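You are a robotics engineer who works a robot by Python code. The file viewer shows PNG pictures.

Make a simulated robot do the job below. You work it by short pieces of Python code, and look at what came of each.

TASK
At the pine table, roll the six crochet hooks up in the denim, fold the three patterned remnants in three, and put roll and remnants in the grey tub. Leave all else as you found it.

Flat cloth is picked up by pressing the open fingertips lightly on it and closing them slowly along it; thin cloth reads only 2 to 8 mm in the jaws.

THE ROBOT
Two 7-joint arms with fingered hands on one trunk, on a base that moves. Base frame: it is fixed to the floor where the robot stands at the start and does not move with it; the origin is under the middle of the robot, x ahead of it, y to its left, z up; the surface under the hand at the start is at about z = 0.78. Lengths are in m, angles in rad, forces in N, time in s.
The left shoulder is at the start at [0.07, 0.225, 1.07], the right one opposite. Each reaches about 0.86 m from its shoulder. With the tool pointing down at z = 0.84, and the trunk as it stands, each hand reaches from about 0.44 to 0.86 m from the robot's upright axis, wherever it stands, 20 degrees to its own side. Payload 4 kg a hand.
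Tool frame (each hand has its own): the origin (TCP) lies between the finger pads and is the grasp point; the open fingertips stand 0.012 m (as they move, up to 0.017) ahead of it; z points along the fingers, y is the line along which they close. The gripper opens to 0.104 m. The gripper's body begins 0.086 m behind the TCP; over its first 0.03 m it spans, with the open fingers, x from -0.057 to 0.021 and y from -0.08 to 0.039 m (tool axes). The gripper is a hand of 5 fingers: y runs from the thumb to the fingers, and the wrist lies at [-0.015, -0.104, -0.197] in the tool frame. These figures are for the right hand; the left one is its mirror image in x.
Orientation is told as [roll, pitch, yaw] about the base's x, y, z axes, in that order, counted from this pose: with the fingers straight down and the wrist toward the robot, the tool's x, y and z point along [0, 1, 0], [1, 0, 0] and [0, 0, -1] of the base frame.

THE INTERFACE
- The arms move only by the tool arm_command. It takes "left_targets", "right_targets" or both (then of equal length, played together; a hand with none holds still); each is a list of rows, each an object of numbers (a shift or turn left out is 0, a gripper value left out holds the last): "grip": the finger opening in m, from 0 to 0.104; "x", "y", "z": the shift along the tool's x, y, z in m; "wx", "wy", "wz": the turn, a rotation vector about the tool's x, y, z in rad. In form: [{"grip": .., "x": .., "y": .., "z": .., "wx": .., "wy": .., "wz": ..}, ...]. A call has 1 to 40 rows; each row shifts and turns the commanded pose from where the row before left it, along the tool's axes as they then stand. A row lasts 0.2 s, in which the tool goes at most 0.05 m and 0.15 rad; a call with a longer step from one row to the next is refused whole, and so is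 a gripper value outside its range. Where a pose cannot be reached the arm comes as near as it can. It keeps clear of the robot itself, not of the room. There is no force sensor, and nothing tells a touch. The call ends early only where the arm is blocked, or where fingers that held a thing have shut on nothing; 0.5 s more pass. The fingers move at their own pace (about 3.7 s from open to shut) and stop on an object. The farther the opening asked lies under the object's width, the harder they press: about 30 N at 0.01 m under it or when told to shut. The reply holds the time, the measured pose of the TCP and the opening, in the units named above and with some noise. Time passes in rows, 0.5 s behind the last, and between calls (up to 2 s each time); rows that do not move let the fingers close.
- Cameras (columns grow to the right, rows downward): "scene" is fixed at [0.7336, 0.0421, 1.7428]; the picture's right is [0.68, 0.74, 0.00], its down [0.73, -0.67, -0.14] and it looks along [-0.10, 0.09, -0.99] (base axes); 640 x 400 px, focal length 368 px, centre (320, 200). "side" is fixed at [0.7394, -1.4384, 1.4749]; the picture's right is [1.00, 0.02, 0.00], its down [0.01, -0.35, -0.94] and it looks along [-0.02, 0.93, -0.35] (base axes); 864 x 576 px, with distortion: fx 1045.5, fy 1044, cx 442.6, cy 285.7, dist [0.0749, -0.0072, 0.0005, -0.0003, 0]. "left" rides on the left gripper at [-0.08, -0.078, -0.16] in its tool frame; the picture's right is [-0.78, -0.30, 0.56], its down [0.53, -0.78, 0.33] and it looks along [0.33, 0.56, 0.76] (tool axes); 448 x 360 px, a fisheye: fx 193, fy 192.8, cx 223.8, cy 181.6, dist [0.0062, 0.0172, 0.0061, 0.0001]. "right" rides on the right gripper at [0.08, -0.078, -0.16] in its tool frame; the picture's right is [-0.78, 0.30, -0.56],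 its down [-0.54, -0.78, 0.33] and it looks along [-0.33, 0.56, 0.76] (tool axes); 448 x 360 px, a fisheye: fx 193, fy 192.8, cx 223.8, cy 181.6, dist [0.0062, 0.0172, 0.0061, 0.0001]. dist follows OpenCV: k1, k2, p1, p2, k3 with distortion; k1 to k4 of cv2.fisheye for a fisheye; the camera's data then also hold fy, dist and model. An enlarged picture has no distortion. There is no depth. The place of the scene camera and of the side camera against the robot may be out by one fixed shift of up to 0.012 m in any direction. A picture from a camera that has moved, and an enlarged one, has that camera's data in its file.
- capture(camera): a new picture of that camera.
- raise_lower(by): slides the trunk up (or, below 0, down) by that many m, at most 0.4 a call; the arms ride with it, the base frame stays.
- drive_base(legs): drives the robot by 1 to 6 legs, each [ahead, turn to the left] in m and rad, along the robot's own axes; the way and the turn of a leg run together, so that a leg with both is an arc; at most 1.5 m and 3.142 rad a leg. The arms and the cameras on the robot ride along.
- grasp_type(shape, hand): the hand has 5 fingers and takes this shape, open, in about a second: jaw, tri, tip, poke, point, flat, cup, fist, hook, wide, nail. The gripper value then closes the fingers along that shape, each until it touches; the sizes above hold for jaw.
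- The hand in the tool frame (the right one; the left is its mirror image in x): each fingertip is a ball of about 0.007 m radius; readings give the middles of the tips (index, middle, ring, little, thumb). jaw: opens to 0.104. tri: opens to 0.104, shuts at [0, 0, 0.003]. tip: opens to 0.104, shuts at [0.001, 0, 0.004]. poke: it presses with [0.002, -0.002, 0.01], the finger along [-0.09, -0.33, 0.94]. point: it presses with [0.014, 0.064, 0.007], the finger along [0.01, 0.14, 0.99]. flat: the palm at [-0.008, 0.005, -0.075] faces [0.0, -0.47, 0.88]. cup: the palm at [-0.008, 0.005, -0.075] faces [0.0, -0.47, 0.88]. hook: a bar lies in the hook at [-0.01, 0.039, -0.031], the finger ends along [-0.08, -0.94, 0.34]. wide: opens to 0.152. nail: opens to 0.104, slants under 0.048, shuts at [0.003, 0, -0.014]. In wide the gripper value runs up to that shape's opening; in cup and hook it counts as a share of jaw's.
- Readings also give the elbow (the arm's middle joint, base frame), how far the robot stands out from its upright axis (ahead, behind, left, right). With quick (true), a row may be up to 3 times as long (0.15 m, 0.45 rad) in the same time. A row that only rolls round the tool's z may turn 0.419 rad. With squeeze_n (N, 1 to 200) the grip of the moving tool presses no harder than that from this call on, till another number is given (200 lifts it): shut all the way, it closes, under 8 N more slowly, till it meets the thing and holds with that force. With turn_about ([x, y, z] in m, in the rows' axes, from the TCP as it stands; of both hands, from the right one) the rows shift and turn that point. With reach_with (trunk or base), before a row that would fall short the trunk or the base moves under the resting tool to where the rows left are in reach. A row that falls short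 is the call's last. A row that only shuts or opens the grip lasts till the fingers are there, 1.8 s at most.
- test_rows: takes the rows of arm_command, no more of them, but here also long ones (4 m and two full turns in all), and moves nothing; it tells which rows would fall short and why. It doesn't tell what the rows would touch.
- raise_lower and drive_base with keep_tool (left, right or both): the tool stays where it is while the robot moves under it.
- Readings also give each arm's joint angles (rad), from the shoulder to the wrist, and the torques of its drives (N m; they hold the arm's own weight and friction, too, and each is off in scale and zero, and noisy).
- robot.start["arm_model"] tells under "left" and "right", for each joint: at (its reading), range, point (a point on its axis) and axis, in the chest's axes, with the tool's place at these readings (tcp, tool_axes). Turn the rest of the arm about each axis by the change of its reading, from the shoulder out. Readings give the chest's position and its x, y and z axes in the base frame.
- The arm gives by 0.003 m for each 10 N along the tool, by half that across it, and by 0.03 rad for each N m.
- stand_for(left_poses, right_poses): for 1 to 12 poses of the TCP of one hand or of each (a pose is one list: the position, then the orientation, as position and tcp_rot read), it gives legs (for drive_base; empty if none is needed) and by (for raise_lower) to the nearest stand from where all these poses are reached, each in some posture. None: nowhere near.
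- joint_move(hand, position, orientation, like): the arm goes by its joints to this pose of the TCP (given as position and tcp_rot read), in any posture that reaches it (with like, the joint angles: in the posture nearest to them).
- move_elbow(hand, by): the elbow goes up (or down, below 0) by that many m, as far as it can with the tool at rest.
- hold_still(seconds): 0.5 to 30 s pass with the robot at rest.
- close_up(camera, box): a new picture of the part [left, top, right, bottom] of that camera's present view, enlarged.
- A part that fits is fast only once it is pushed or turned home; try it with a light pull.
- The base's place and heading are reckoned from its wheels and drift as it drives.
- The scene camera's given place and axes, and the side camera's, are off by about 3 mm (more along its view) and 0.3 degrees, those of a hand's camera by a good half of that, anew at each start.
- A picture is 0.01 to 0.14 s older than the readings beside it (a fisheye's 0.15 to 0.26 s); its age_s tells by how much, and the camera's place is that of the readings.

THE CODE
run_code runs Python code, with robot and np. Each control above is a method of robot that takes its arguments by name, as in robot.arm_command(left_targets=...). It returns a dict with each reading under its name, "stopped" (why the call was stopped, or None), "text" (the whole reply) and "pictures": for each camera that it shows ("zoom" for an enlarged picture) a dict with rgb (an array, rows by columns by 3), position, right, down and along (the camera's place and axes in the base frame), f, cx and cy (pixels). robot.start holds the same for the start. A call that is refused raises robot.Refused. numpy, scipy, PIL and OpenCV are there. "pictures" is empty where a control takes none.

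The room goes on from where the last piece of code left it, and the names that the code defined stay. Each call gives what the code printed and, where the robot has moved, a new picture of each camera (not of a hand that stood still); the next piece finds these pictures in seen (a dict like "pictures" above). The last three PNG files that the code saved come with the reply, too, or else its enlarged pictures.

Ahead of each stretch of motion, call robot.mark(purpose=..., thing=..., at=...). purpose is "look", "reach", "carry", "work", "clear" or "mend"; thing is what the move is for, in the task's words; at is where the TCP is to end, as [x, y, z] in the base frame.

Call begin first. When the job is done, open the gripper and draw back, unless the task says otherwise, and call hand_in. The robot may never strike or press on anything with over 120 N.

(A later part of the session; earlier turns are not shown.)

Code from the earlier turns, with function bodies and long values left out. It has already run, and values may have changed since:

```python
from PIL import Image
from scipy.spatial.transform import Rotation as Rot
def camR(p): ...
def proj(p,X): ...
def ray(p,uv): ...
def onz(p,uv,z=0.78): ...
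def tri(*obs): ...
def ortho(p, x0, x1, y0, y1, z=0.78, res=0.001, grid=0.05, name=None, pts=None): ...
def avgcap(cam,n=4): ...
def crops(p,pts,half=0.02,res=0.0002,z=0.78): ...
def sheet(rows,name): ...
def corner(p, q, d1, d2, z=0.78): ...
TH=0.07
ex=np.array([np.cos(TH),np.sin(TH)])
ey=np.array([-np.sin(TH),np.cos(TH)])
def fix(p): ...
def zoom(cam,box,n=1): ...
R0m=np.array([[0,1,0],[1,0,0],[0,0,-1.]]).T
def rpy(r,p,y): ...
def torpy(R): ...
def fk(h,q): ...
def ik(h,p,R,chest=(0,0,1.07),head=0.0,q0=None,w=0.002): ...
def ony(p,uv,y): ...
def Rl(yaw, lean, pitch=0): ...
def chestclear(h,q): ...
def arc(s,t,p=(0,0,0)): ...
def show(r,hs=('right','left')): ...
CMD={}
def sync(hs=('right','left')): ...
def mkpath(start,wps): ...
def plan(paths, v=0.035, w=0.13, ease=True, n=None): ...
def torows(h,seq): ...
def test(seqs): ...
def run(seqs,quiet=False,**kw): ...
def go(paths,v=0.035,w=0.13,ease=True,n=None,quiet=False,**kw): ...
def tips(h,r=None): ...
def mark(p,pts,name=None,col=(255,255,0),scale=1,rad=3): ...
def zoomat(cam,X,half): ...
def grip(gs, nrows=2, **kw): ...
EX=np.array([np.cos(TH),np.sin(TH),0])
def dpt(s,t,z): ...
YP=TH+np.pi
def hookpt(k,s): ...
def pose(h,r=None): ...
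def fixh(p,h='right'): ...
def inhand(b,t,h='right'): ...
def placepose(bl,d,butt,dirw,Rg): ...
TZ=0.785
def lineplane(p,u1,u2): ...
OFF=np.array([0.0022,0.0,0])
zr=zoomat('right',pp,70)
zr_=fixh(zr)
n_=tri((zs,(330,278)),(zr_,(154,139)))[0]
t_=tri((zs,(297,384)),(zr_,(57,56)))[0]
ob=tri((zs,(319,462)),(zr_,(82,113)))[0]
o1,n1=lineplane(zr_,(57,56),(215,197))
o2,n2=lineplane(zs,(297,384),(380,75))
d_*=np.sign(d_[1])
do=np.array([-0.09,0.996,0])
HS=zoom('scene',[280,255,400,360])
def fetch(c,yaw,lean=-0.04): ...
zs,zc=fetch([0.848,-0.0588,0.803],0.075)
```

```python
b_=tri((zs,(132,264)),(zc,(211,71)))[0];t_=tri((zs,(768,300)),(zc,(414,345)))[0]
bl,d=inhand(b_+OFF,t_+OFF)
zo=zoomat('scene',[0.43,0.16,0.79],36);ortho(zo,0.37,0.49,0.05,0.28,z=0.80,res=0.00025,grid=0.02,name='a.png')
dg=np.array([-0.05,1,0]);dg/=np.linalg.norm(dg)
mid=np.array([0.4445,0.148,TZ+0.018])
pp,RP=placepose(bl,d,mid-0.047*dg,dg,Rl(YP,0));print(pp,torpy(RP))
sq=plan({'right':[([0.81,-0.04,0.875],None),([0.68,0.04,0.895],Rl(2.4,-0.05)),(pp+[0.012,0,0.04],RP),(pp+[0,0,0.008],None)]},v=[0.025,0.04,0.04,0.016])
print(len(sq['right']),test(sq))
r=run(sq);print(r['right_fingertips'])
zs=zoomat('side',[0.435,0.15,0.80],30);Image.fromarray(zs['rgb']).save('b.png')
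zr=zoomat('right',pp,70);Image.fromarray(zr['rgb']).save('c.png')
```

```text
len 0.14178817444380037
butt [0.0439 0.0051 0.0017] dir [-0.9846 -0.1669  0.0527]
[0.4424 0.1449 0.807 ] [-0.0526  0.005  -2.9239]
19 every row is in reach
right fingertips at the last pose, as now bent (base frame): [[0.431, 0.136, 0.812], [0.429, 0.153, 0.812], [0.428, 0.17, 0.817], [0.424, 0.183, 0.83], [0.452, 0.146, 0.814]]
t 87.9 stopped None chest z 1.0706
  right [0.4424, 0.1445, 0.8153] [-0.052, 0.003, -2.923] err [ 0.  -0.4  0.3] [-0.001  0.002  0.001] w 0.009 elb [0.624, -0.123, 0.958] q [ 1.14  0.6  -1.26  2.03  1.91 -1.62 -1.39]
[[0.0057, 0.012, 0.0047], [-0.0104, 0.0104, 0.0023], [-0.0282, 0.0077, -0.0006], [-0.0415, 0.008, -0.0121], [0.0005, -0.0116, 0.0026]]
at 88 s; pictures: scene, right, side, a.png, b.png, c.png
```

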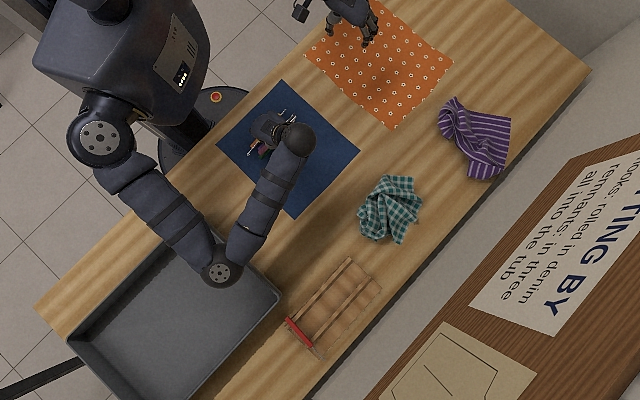

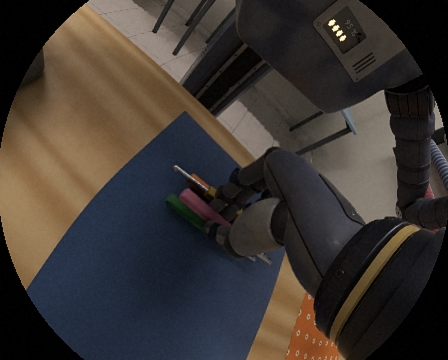

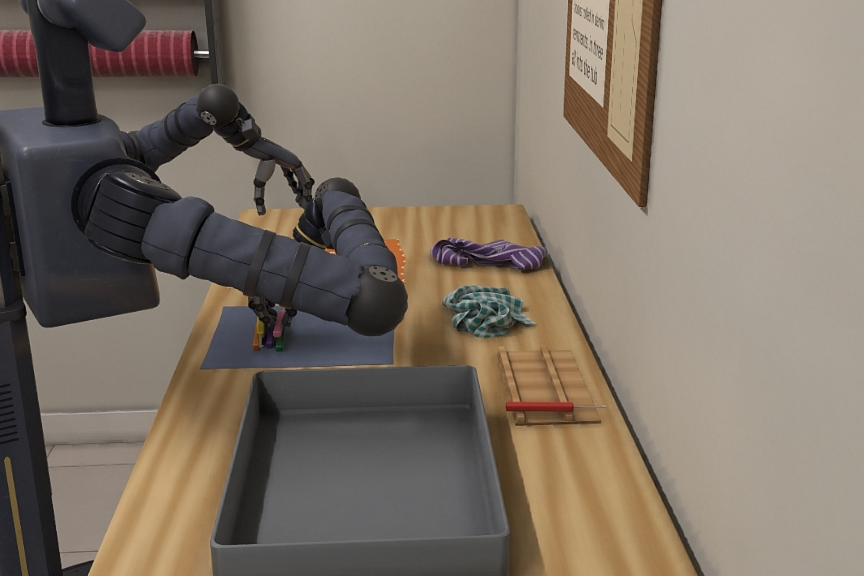

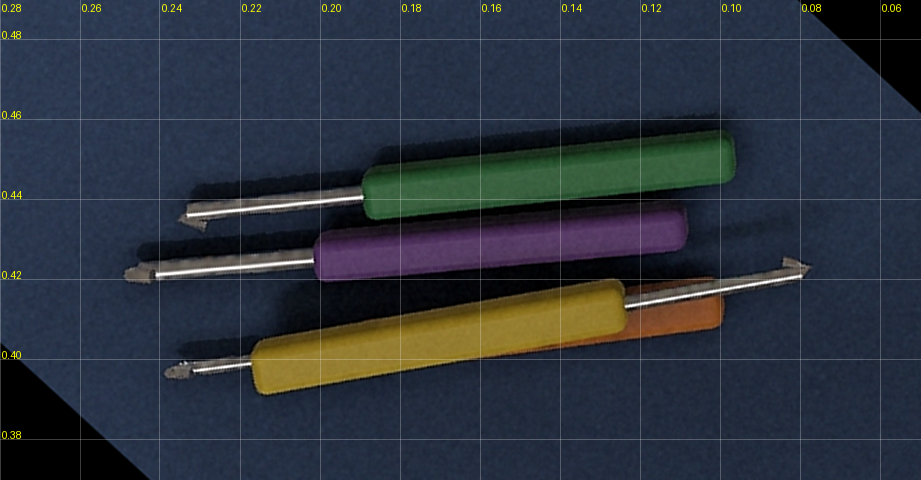

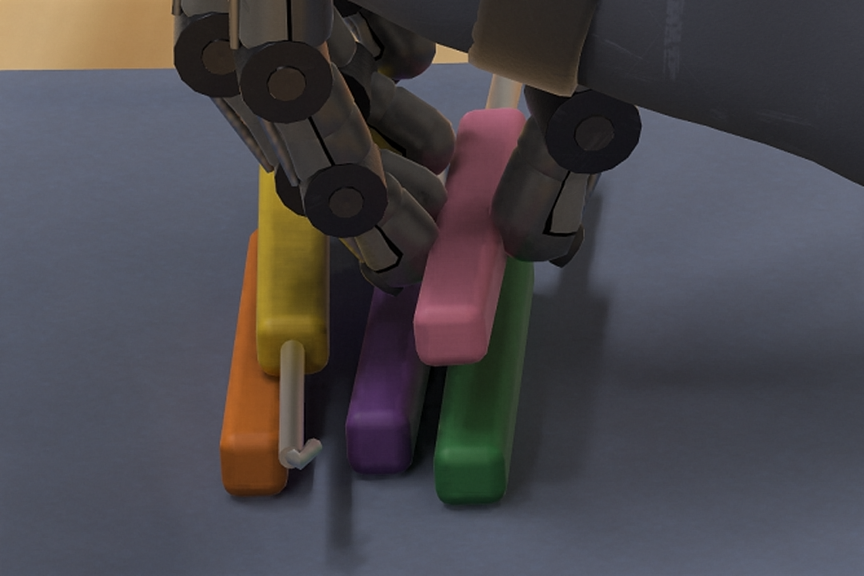

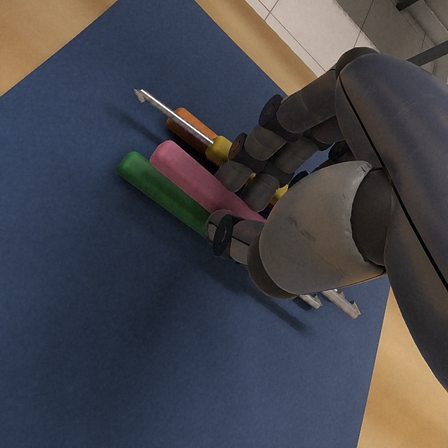

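```python
r=go({'right':[(CMD['right'][0]+[0.0012,0,-0.007],None)]},v=0.006,n=3);print(tips('right')[:,2])
r=grip({'right':0.018},nrows=1)
zs=zoomat('side',[0.435,0.15,0.80],30);Image.fromarray(zs['rgb']).save('b.png')
```

```text
t 89.0 stopped None chest z 1.0705
  right [0.4435, 0.1442, 0.8089] [-0.052, 0.003, -2.925] err [-0.1 -0.7  0.9] [-0.001  0.002 -0.001] w 0.009 elb [0.623, -0.125, 0.955] q [ 1.13  0.6  -1.27  2.02  1.89 -1.62 -1.4 ]
[0.8039 0.8071 0.8109 0.8231 0.8063]
t 90.2 right w 0.018 err [-0.4 -0.2  1.1] stopped None tips [[0.006, 0.0149, 0.005], [-0.0119, 0.0167, 0.0042], [-0.028, 0.0159, 0.0003], [-0.0425, 0.0185, -0.0112], [0.0009, -0.0158, 0.003]]
at 90 s; pictures: scene, right, side, b.png
```

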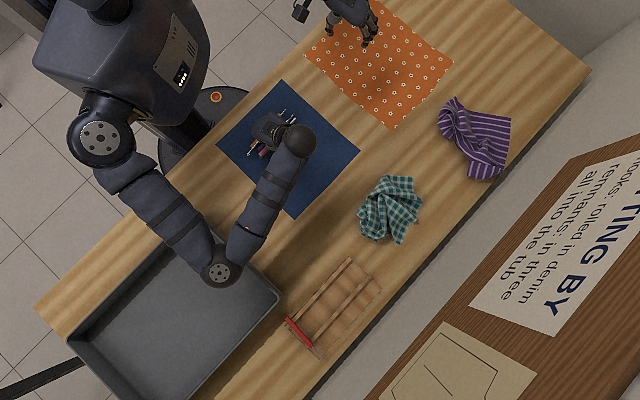

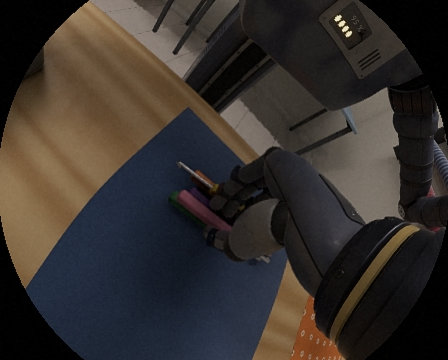

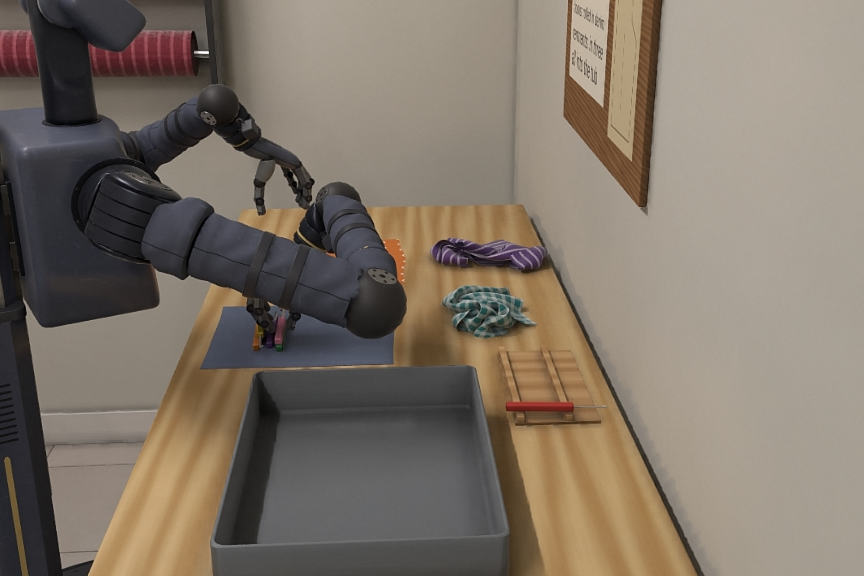

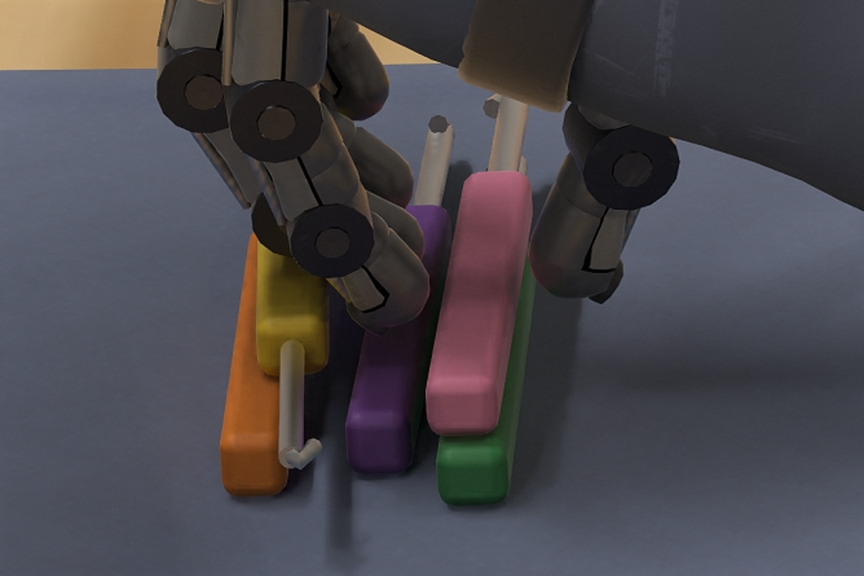

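```python
zs,zc=fetch([0.848,-0.1215,0.803],0.03)
```

```text
t 94.8 stopped None chest z 1.0703
  right [0.8505, -0.1204, 0.8071] [-0.044, 0.0, 1.607] err [0.3 1.1 0.9] [ 0.    -0.004  0.006] w 0.0261 elb [0.566, -0.323, 1.017] q [ 1.02  1.25 -1.    1.13  2.01 -1.31 -1.33]
t 96.3 right w 0.0101 err [0.5 1.2 0.8] stopped None tips [[0.0066, 0.012, 0.0044], [-0.0107, 0.0106, 0.0038], [-0.0282, 0.0077, 0.0002], [-0.0429, 0.009, -0.0124], [0.0017, -0.0098, 0.0022]]
t 97.4 stopped None chest z 1.0703
  right [0.8449, -0.121, 0.8322] [-0.044, 0.0, 1.607] err [0.7 0.5 1. ] [ 0.    -0.004  0.006] w 0.0093 elb [0.562, -0.329, 1.026] q [ 1.04  1.29 -0.98  1.18  2.   -1.34 -1.28]
[[0.0066, 0.012, 0.0044], [-0.01, 0.011, 0.0041], [-0.0263, 0.0065, -0.0003], [-0.0429, 0.009, -0.0124], [0.0017, -0.0098, 0.0022]]
at 97 s; pictures: scene, right, side, 164_zoom.png, 165_zoom.png
```

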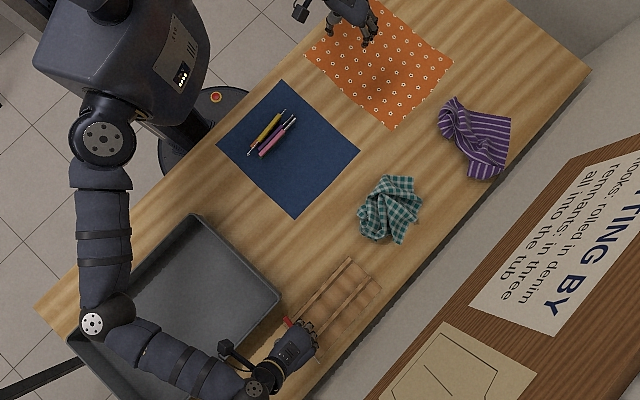

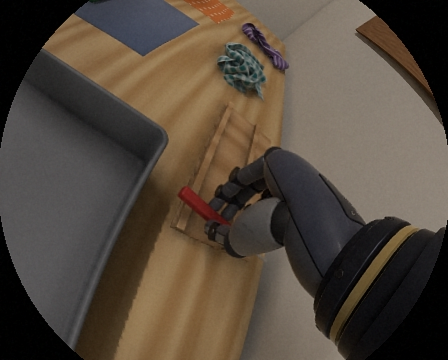

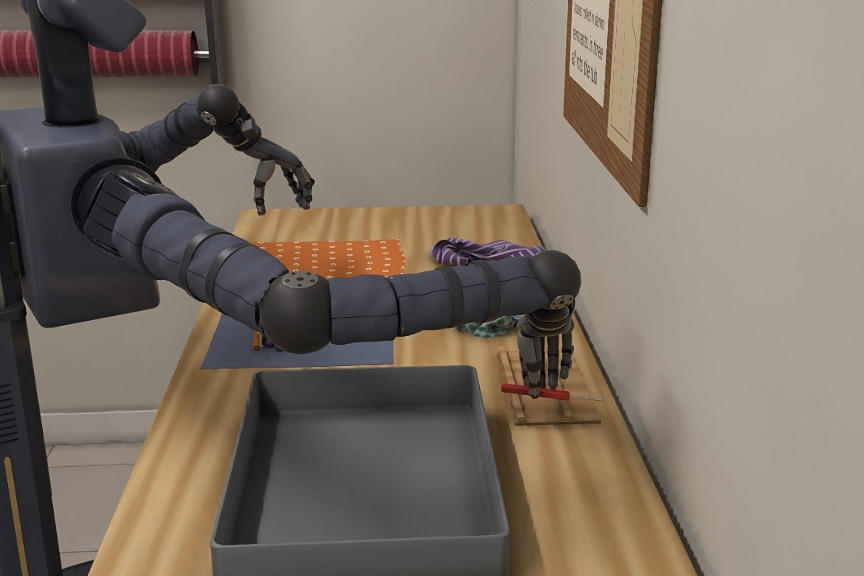

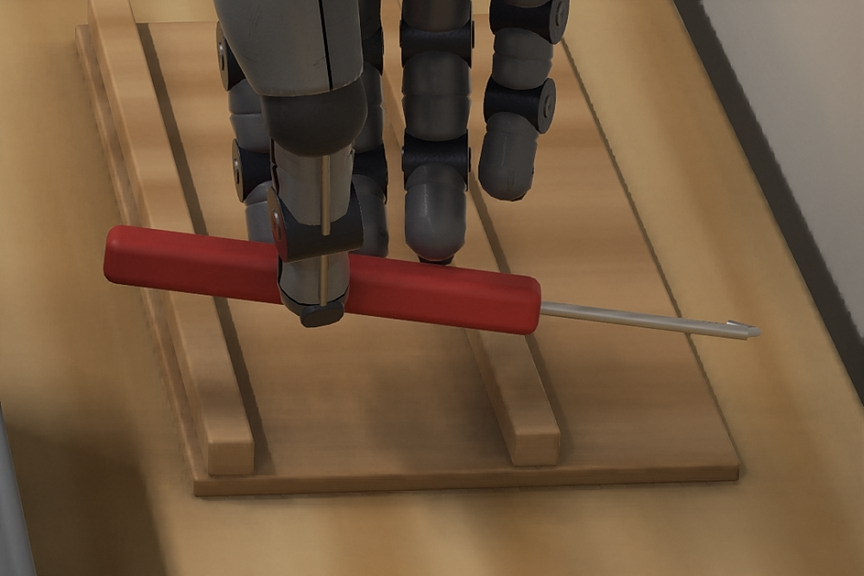

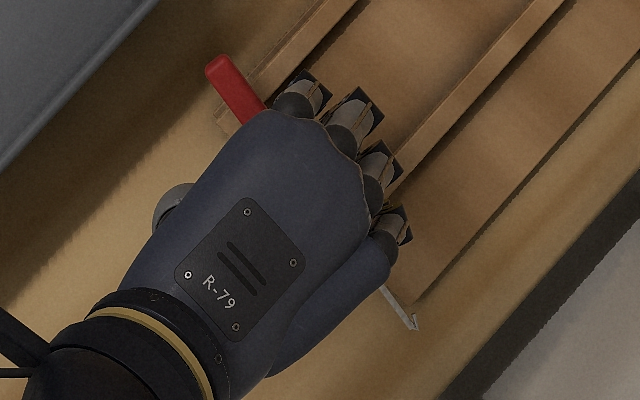

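```python
b_=tri((zs,(106,253)),(zc,(214,62)))[0];t_=tri((zs,(760,332)),(zc,(415,330)))[0]
bl,d=inhand(b_+OFF,t_+OFF)
zo=zoomat('scene',[0.43,0.16,0.79],36);ortho(zo,0.37,0.49,0.05,0.28,z=0.803,res=0.00025,grid=0.02,name='a.png')
dg=np.array([-0.06,1,0]);dg/=np.linalg.norm(dg)
mid=np.array([0.4305,0.152,TZ+0.018+0.014])
pp,RP=placepose(bl,d,mid-0.047*dg,dg,Rl(YP,0));print(pp,torpy(RP))
sq=plan({'right':[([0.82,-0.10,0.885],None),([0.68,0.01,0.91],Rl(2.4,-0.05)),(pp+[0.012,0,0.04],RP),(pp+[0,0,0.003],None)]},v=[0.025,0.04,0.04,0.016])
print(len(sq['right']),test(sq))
r=run(sq);print(r['right_fingertips'])
zs=zoomat('side',[0.435,0.15,0.805],30);Image.fromarray(zs['rgb']).save('b.png')
zr=zoomat('right',pp,70);Image.fromarray(zr['rgb']).save('c.png')
```

```text
len 0.14087204937575712
butt [ 0.0465  0.0037 -0.0005] dir [-0.9841 -0.1253  0.1258]
[0.4283 0.1512 0.8223] [-0.1261  0.0086 -2.956 ]
20 every row is in reach
right fingertips at the last pose, as now bent (base frame): [[0.417, 0.143, 0.822], [0.415, 0.159, 0.824], [0.417, 0.176, 0.83], [0.411, 0.19, 0.844], [0.438, 0.152, 0.824]]
t 101.8 stopped None chest z 1.0701
  right [0.4277, 0.151, 0.8258] [-0.127, 0.007, -2.953] err [-0.6 -0.2  0.5] [0.001 0.002 0.003] w 0.0101 elb [0.623, -0.128, 0.955] q [ 1.13  0.61 -1.23  2.09  1.89 -1.56 -1.36]
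[[0.0066, 0.012, 0.0044], [-0.0111, 0.0105, 0.0032], [-0.0263, 0.0065, -0.0003], [-0.0429, 0.009, -0.0124], [-0.0001, -0.0106, 0.0024]]
at 102 s; pictures: scene, right, side, a.png, b.png, c.png
```

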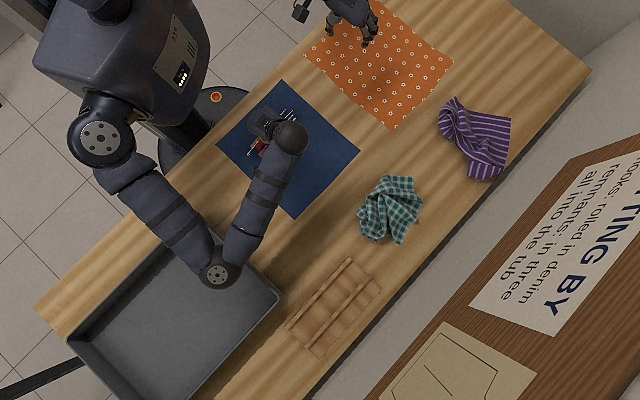

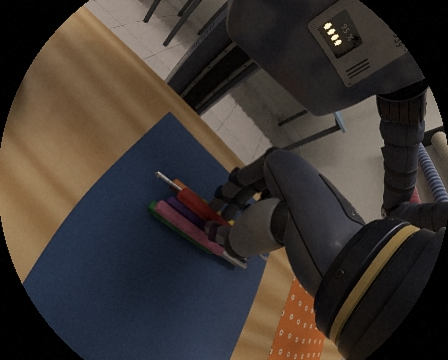

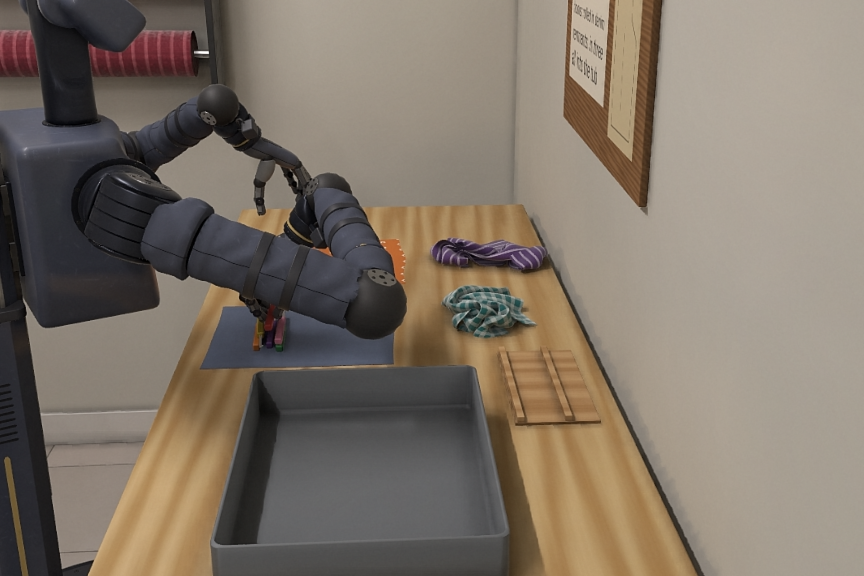

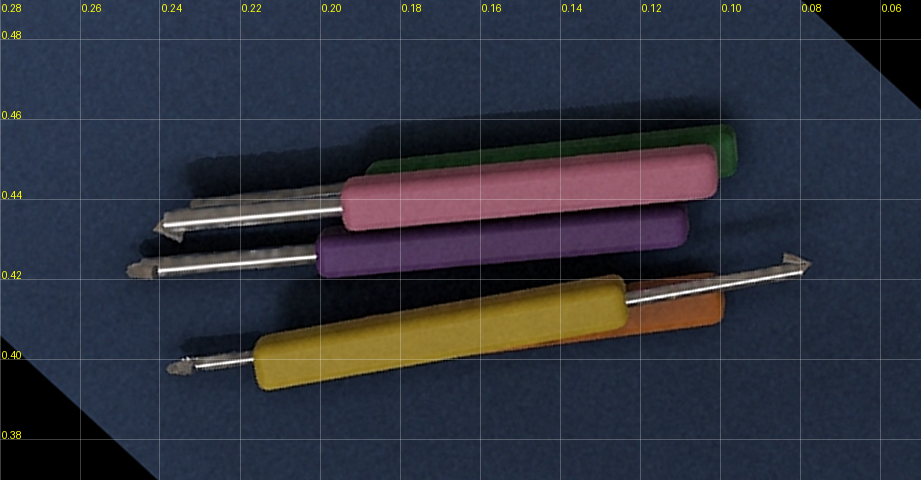

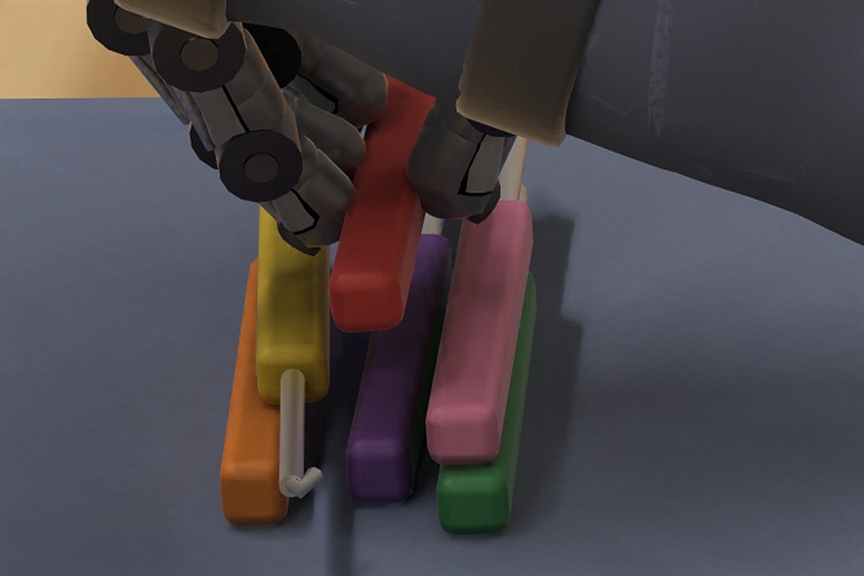

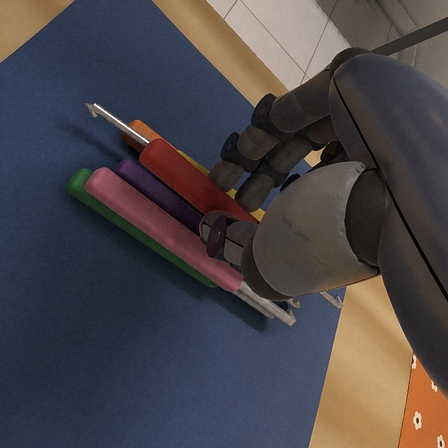

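```python
r=go({'right':[(CMD['right'][0]+[0,0,-0.004],None)]},v=0.006,n=2);print(tips('right')[:,2])
r=grip({'right':0.02},nrows=1)
zs=zoomat('side',[0.435,0.15,0.805],30);Image.fromarray(zs['rgb']).save('b.png')
```

```text
t 102.7 stopped None chest z 1.0701
  right [0.4274, 0.1507, 0.8219] [-0.126, 0.007, -2.955] err [-0.9 -0.5  0.6] [-0.     0.002  0.001] w 0.0101 elb [0.622, -0.129, 0.953] q [ 1.12  0.61 -1.23  2.09  1.88 -1.56 -1.36]
[0.8166 0.82   0.8255 0.8395 0.8196]
t 103.9 right w 0.0209 err [-0.5 -0.1  0.9] stopped None tips [[0.006, 0.017, 0.0036], [-0.0101, 0.0173, 0.003], [-0.0273, 0.0167, -0.0001], [-0.0434, 0.02, -0.0109], [0.0003, -0.0169, 0.0026]]
at 104 s; pictures: scene, right, side, b.png
```

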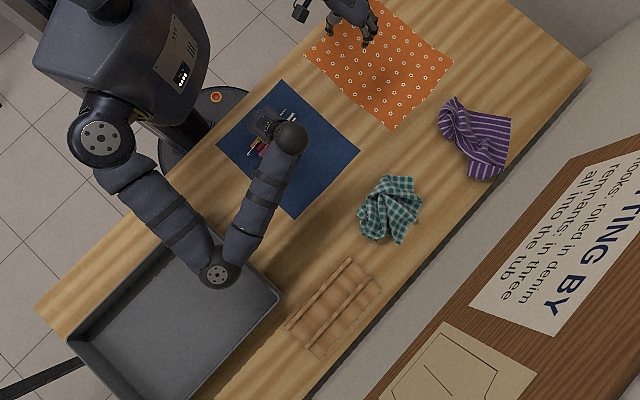

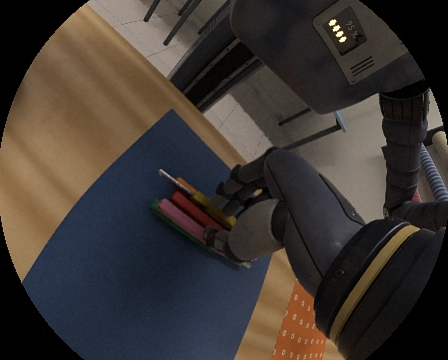

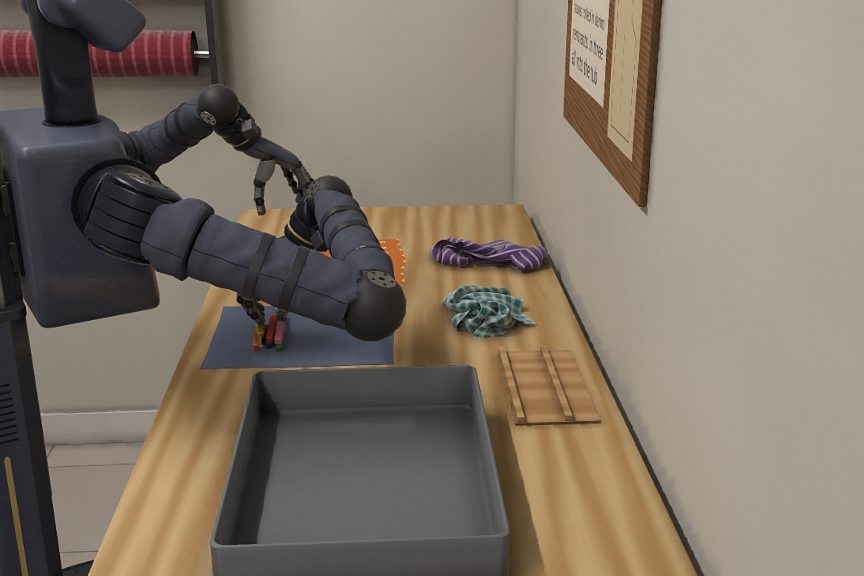

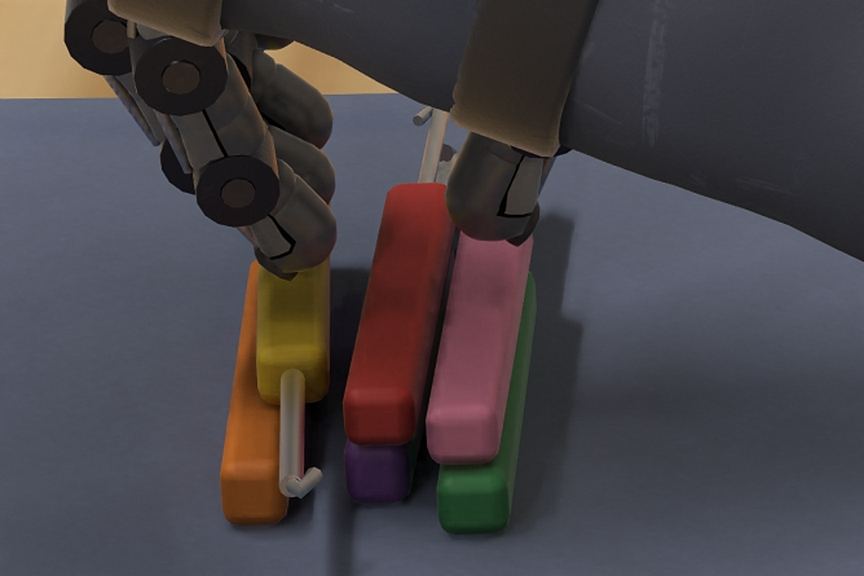

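```python
def Rp(yaw,pitch=0,roll=0):
    # pitch>0: fingers point back toward the robot (wrist up and ahead); about the horizontal axis across the hand
    return Rot.from_euler('z',yaw).as_matrix()@Rot.from_euler('y',pitch).as_matrix()@Rot.from_euler('x',roll).as_matrix()@R0m
print(Rp(0,0.5)[:,2])
def study(base,dz,poses):
    for h,L in poses.items():
        q=None;out=[]
        for nm,p,R in L:
            q,e,er=ik(h,p,R,chest=(base[0],base[1],1.07+dz),head=base[2],q0=q)
            el=fk(h,q)[2][3][2]+1.07+dz
            print('  ',h,nm,q.round(2),'err',round(e,3),round(er,2),'clear',round(chestclear(h,q),2),'elbz',round(el,2))
def poses_roll():
    o={}
    for h,sg in(('right',-1),('left',1)):
        o[h]=[('pinch',dpt(0.025,sg*0.1,0.795),Rp(TH-sg*0.25)),('over',dpt(0.14,sg*0.1,0.80),Rp(TH-sg*0.25,0.3)),
              ('t0',dpt(0.1,0,0.80),Rp(TH,-0.7)),('t.5',dpt(0.11,0,0.82),Rp(TH,0.2)),('t1',dpt(0.12,0,0.81),Rp(TH,1.0))]
    return o
for base,dz in (((-0.12,-0.03,0.3),0.05),((-0.1,0.13,0.07),0.05),((-0.05,0.13,0.07),0.15)):
    print(base,dz);study(base,dz,poses_roll())
```

```text
[-0.4794  0.     -0.8776]
(-0.12, -0.03, 0.3) 0.05
   right pinch [ 1.16  0.54 -1.55  2.03  0.53 -1.51  1.5 ] err 0.0 0.0 clear 0.23 elbz 1.0
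   right over [ 1.23  0.41 -1.36  1.41  0.97 -1.39  0.97] err 0.0 0.0 clear 0.29 elbz 1.02
   right t0 [ 1.09  0.1  -1.77  1.57 -0.22 -1.74  1.85] err 0.0 0.0 clear 0.23 elbz 0.96
   right t.5 [ 1.14  0.1  -1.21  1.33  0.64 -1.63  1.29] err 0.0 0.0 clear 0.25 elbz 0.99
   right t1 [ 1.36 -0.26 -0.94  0.13  1.06 -1.65  0.61] err 0.016 0.09 clear 0.24 elbz 1.07
   left pinch [ 0.83  0.8  -1.04  1.93  0.77 -1.13  0.54] err 0.0 0.0 clear 0.27 elbz 0.96
   left over [ 1.12  0.36 -1.06  1.16  0.99 -1.35  0.18] err 0.0 0.0 clear 0.27 elbz 0.99
   left t0 [ 0.25  0.26 -0.71  1.86 -0.47 -0.75  0.83] err 0.0 0.0 clear 0.18 elbz 0.81
   left t.5 [ 0.75  0.   -0.55  1.48  0.25 -1.69  0.36] err 0.0 0.0 clear 0.19 elbz 0.89
   left t1 [ 1.35 -0.28 -0.51  0.13  0.47 -1.71  0.13] err 0.02 0.11 clear 0.24 elbz 1.07
(-0.1, 0.13, 0.07) 0.05
   right pinch [ 1.12  0.78 -1.53  2.21  0.53 -1.31  1.27] err 0.0 0.0 clear 0.21 elbz 1.01
   right over [ 1.23  0.53 -1.39  1.56  1.03 -1.32  0.78] err 0.0 0.0 clear 0.29 elbz 1.02
   right t0 [ 0.94  0.35 -1.7   1.9  -0.45 -1.6   1.69] err 0.0 0.0 clear 0.19 elbz 0.93
   right t.5 [ 1.04  0.25 -1.17  1.64  0.65 -1.66  1.14] err 0.0 0.0 clear 0.25 elbz 0.96
   right t1 [ 1.26 -0.19 -0.93  0.39  0.99 -1.84  0.51] err 0.0 0.0 clear 0.24 elbz 1.03
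   left pinch [ 0.78  0.73 -1.15  2.21  0.46 -1.43  1.03] err 0.0 0.0 clear 0.2 elbz 0.94
   left over [ 1.01  0.47 -1.06  1.56  0.85 -1.5   0.65] err 0.0 0.0 clear 0.27 elbz 0.97
   left t0 [ 0.71  0.37 -1.46  1.91 -0.59 -1.49  1.5 ] err 0.0 0.0 clear 0.18 elbz 0.88
   left t.5 [ 0.89  0.18 -0.96  1.65  0.47 -1.75  0.98] err 0.0 0.0 clear 0.22 elbz 0.92
   left t1 [ 1.22 -0.2  -0.74  0.42  0.78 -1.88  0.49] err 0.0 0.0 clear 0.24 elbz 1.02
(-0.05, 0.13, 0.07) 0.15
   right pinch [ 0.9   0.75 -1.68  2.15  0.19 -1.23  1.42] err 0.0 0.0 clear 0.18 elbz 1.06
   right over [ 1.07  0.55 -1.5   1.62  0.85 -1.18  0.92] err 0.0 0.0 clear 0.27 elbz 1.08
   right t0 [ 0.78  0.29 -1.86  1.72 -0.62 -1.61  1.88] err 0.0 0.0 clear 0.19 elbz 0.99
   right t.5 [ 0.92  0.3  -1.37  1.69  0.53 -1.51  1.31] err 0.0 0.0 clear 0.23 elbz 1.03
   right t1 [ 1.02 -0.08 -1.06  0.66  1.03 -1.72  0.65] err 0.0 0.0 clear 0.22 elbz 1.06
   left pinch [ 0.55  0.76 -1.28  2.16  0.16 -1.26  1.13] err 0.0 0.0 clear 0.17 elbz 1.01
   left over [ 0.81  0.52 -1.14  1.63  0.71 -1.33  0.73] err 0.0 0.0 clear 0.26 elbz 1.02
   left t0 [ 0.56  0.36 -1.59  1.75 -0.8  -1.46  1.72] err 0.0 0.0 clear 0.19 elbz 0.95
   left t.5 [ 0.74  0.28 -1.14  1.71  0.38 -1.58  1.13] err 0.0 0.0 clear 0.21 elbz 0.99
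   left t1 [ 0.96 -0.08 -0.87  0.7   0.84 -1.79  0.61] err 0.0 0.0 clear 0.21 elbz 1.04
at 104 s; pictures: none, as the robot has not moved
```

```python
robot.mark(purpose='clear',thing='crochet hooks',at=[0.428,0.151,0.952])
r=robot.raise_lower(by=0.13);show(r)
robot.mark(purpose='reach',thing='denim',at=[0.27,0.09,0.952])
r=robot.drive_base(legs=[[0,-1.05],[-0.197,0],[0,0.56]]);show(r);sync()
```

```text
t 106.1 stopped None base [0.134, 0.0369, 0.558] chest [0.1356, 0.038, 1.2007]
  right [0.4282, 0.1517, 0.9517] [-0.126, 0.005, -2.955] w 0.0209 q [1.117, 0.607, -1.23, 2.089, 1.883, -1.557, -1.363] elb [0.622, -0.129, 1.083]
  left [0.404, 0.4461, 1.052] [-0.002, 0.0, 0.555] w 0.0705 q [1.054, 0.955, -0.782, 2.388, 0.983, -1.791, 1.11] elb [0.094, 0.584, 1.113]
t 112.1 stopped None base [-0.0338, 0.1365, 0.051] chest [-0.0348, 0.1362, 1.2007]
  right [0.2756, 0.0933, 0.9526] [-0.127, 0.007, 2.822] w 0.0209 q [1.117, 0.609, -1.229, 2.094, 1.885, -1.557, -1.361] elb [0.31, -0.245, 1.084]
  left [0.3985, 0.3636, 1.0525] [0.0, 0.0, 0.049] w 0.0705 q [1.054, 0.955, -0.78, 2.386, 0.983, -1.791, 1.108] elb [0.194, 0.635, 1.113]
at 112 s; pictures: scene, right, left, side
```

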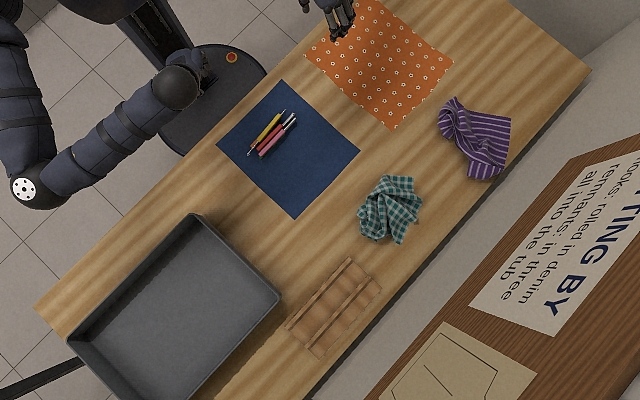

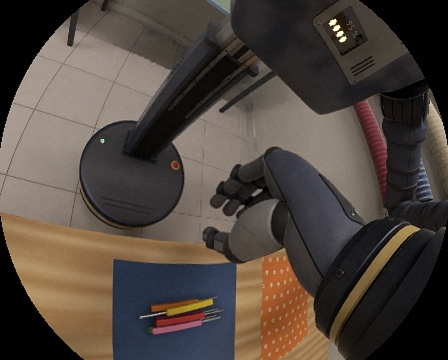

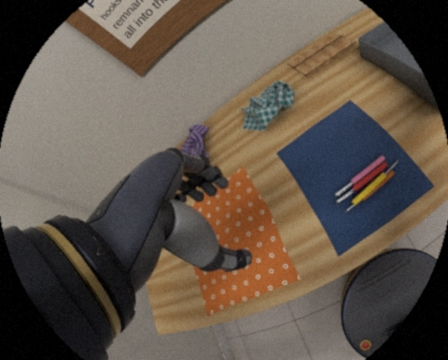

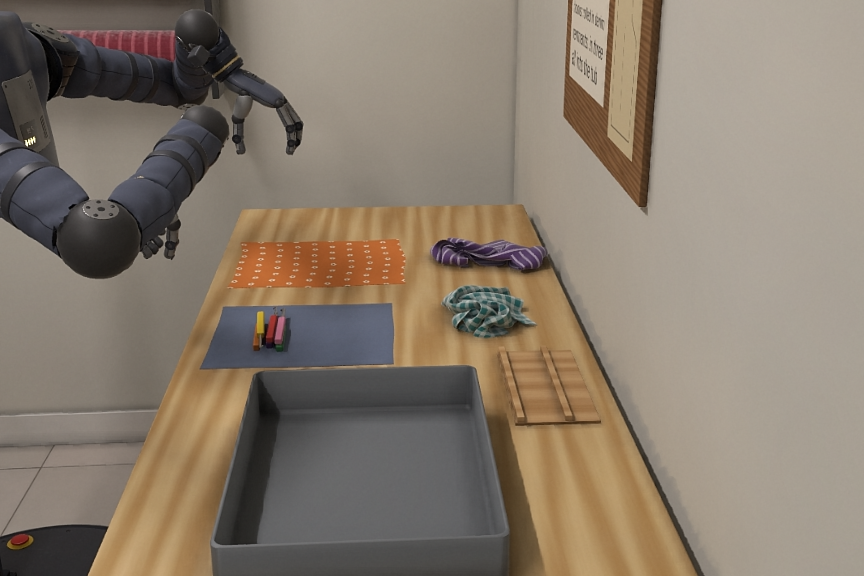

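```python
L1=avgcap('left');R1=fixh(avgcap('right'));S1=fix(avgcap('scene'))
cs={'fr':((0.633,0.055),-ex,ey),'nr':((0.337,0.034),ex,ey),'fl':((0.614,0.312),-ex,-ey),'nl':((0.319,0.291),ex,-ey)}
for cn,p,ks in (('S',S1,['fr','nr','fl','nl']),('L',L1,['fr','nr','fl','nl']),('R',R1,['nr','nl'])):
    print(cn,[(k,corner(p,*cs[k],z=0.785)[:2]) for k in ks])
```

```text
S [('fr', array([0.6317, 0.055 ])), ('nr', array([0.3356, 0.0337])), ('fl', array([0.6128, 0.3118])), ('nl', array([0.3169, 0.2904]))]
L [('fr', array([0.6355, 0.056 ])), ('nr', array([0.3392, 0.0346])), ('fl', array([0.6166, 0.3122])), ('nl', array([0.3201, 0.2904]))]
R [('nr', array([0.3387, 0.0258])), ('nl', array([0.3231, 0.2835]))]
at 112 s; pictures: none, as the robot has not moved
```

```python
OFF=np.array([0.004,-0.002,0])
DN=np.array([0.3262,0.162,0.0])+OFF
SG={'right':-1,'left':1}
RH={h:Rp(TH-SG[h]*0.2,-0.03) for h in SG}
PIN={h:dpt(0.030,SG[h]*0.102,0.80) for h in SG}
robot.mark(purpose='reach',thing='denim',at=PIN['right'].tolist())
sq=plan({'right':[([0.33,0.05,0.90],Rp(1.5,0),0.03),(PIN['right']+[0,0,0.03],RH['right']),(PIN['right']+[0,0,0.003],None)],
         'left':[([0.375,0.31,0.93],Rp(-0.05,0),0.03),(PIN['left']+[0,0,0.03],RH['left']),(PIN['left']+[0,0,0.003],None)]},v=[0.04,0.04,0.012],w=0.145)
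print(len(sq['right']),test(sq))
r=run(sq)
zs=zoomat('side',[0.38,0.15,0.80],55);mark(zs,np.r_[tips('right'),tips('left')],'a.png')
print(tips('right'),tips('left'))
```

```text
21 every row is in reach
left fingertips at the last pose, as now bent (base frame): [[0.394, 0.253, 0.8], [0.396, 0.27, 0.8], [0.399, 0.285, 0.804], [0.402, 0.301, 0.817], [0.31, 0.27, 0.799]]
right fingertips at the last pose, as now bent (base frame): [[0.382, 0.071, 0.8], [0.387, 0.055, 0.801], [0.391, 0.039, 0.804], [0.398, 0.025, 0.816], [0.35, 0.056, 0.799]]
t 116.7 stopped None chest z 1.2012
  right [0.3674, 0.0605, 0.8031] [0.0, -0.028, 0.274] err [0.1 0.2 0.1] [-0.001  0.002  0.004] w 0.031 elb [0.18, -0.281, 0.972] q [ 0.47  0.72 -1.17  2.24  0.12 -1.37  1.08]
  left [0.3527, 0.2638, 0.803] [0.0, -0.028, -0.127] err [-0.3 -0.   0. ] [0.    0.002 0.003] w 0.0287 elb [0.148, 0.588, 0.991] q [ 0.54  0.77 -1.27  2.26  0.12 -1.38  1.21]
[[0.3871 0.072  0.8001]
 [0.3921 0.0557 0.8017]
 [0.3958 0.0392 0.8035]
 [0.4018 0.0259 0.8166]
 [0.3466 0.0544 0.7987]] [[0.3739 0.2548 0.7999]
 [0.3761 0.272  0.8002]
 [0.3797 0.288  0.8034]
 [0.3833 0.3026 0.8161]
 [0.3297 0.2659 0.7996]]
at 117 s; pictures: scene, right, left, side, a.png
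```

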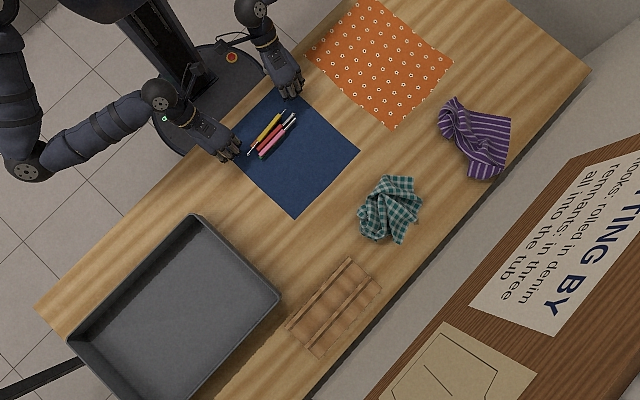

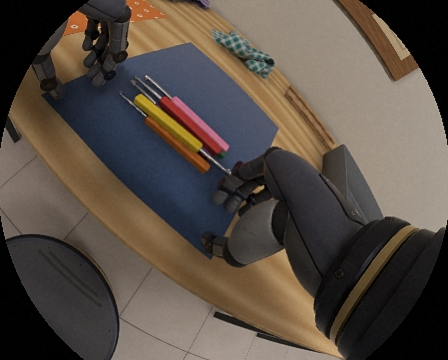

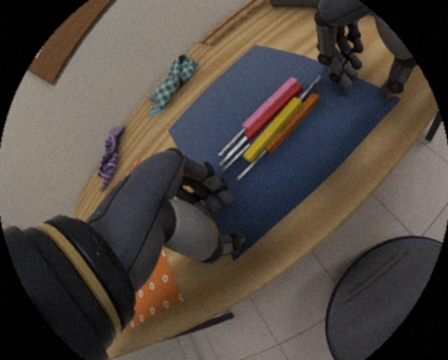

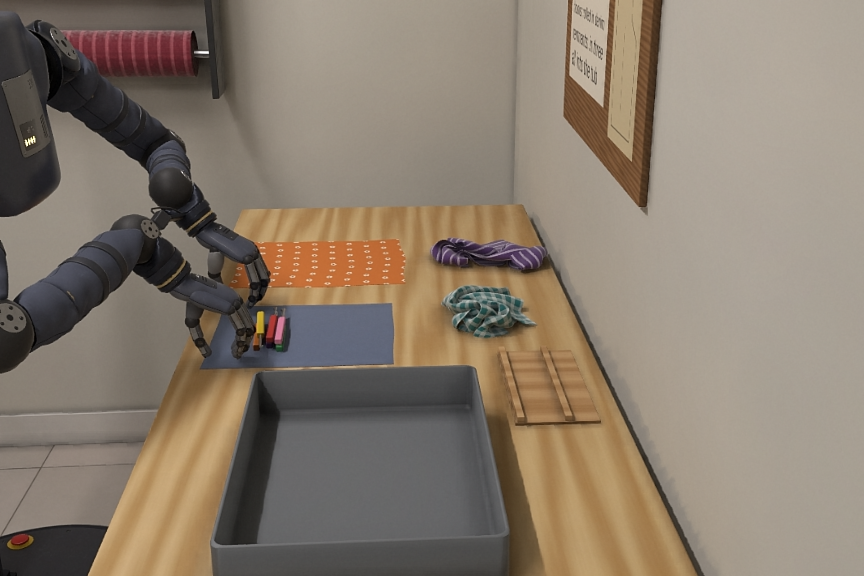

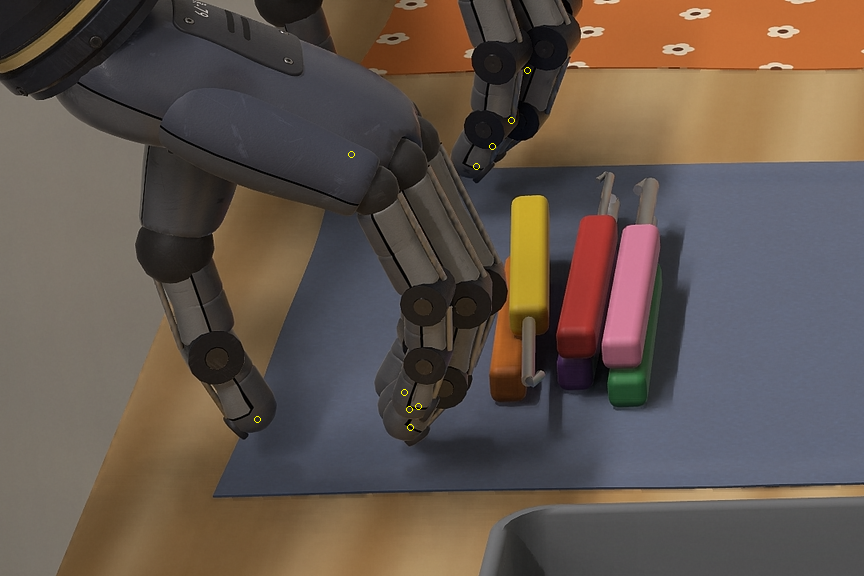

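```python
r=go({h:[(PIN[h]+0.002*EX+[0,0,-0.0055],None)] for h in SG},v=0.004,n=3)
print(tips('right')[:,2],tips('left')[:,2]);print(r['right_joint torques'],r['left_joint torques'])
zs=zoomat('side',[0.38,0.10,0.80],40)
```

```text
t 117.8 stopped None chest z 1.2015
  right [0.3692, 0.0607, 0.7943] [0.0, -0.028, 0.274] err [-0.1  0.2 -0.2] [-0.001  0.002  0.004] w 0.031 elb [0.1779, -0.28, 0.97] q [ 0.46  0.71 -1.17  2.21  0.1  -1.34  1.08]
  left [0.3552, 0.2635, 0.7946] [0.0, -0.03, -0.127] err [ 0.2 -0.5  0.1] [ 0.    -0.     0.003] w 0.0287 elb [0.149, 0.587, 0.991] q [ 0.55  0.77 -1.29  2.23  0.1  -1.35  1.22]
[0.7913 0.7929 0.7947 0.8078 0.7899] [0.7916 0.7919 0.795  0.8078 0.7911]
[8.39, 3.36, 3.28, 6.12, -0.88, 0.16, 0.08] [8.69, 3.59, 3.05, 2.5, -0.65, 0.37, 0.04]
at 118 s; pictures: scene, right, left, side, 198_zoom.png
```

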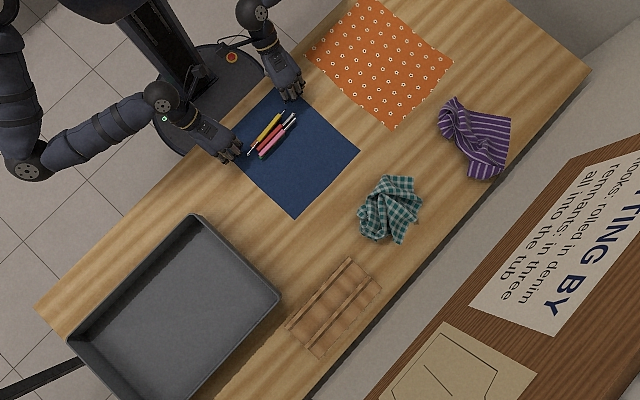

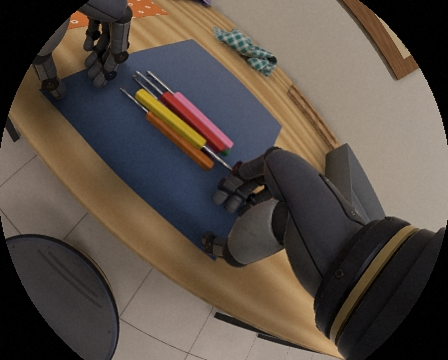

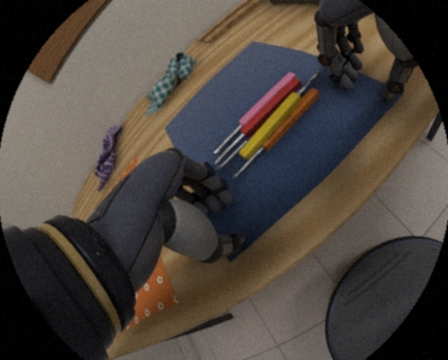

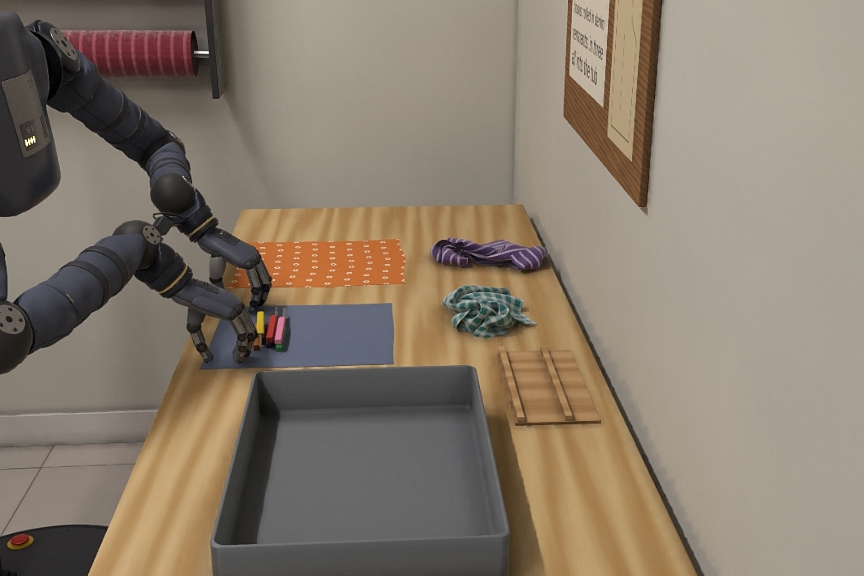

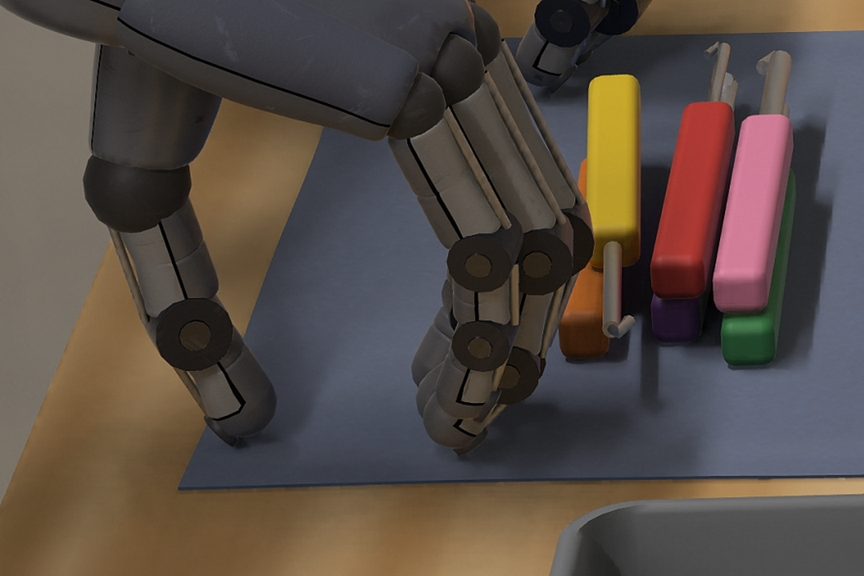

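```python
r=go({h:[(CMD[h][0]+[0,0,-0.003],None)] for h in SG},v=0.004,n=2)
print(tips('right')[:,2],tips('left')[:,2]);print(r['right_joint torques'],r['left_joint torques'])
print(r['right_fingertips'],r['left_fingertips'])
zs=zoomat('side',[0.38,0.10,0.80],40)
```

```text
t 118.3 stopped None chest z 1.2017
  right [0.3694, 0.0609, 0.7927] [0.0, -0.03, 0.274] err [0.1 0.4 1.2] [-0.     0.     0.004] w 0.0313 elb [0.177, -0.28, 0.97] q [ 0.46  0.71 -1.18  2.2   0.1  -1.34  1.08]
  left [0.3551, 0.2635, 0.7932] [0.0, -0.03, -0.127] err [ 0.1 -0.5  1.7] [ 0.    -0.     0.003] w 0.0287 elb [0.149, 0.587, 0.991] q [ 0.55  0.77 -1.3   2.23  0.1  -1.35  1.22]
[0.7898 0.7914 0.7931 0.8062 0.7882] [0.7902 0.7905 0.7936 0.8064 0.7897]
[7.34, 3.65, 2.7, 5.04, -0.62, 0.01, 0.03] [8.0, 3.28, 2.88, 1.92, -0.42, 0.22, -0.03]
[[0.0057, 0.022, 0.0036], [-0.0113, 0.0224, 0.002], [-0.0282, 0.0216, 0.0002], [-0.0426, 0.0241, -0.0128], [-0.0002, -0.0218, 0.0038]] [[-0.0062, 0.0221, 0.0037], [0.0111, 0.0221, 0.0034], [0.0274, 0.0237, 0.0003], [0.0424, 0.0258, -0.0124], [-0.0008, -0.0232, 0.0028]]
at 118 s; pictures: scene, side, 201_zoom.png
```

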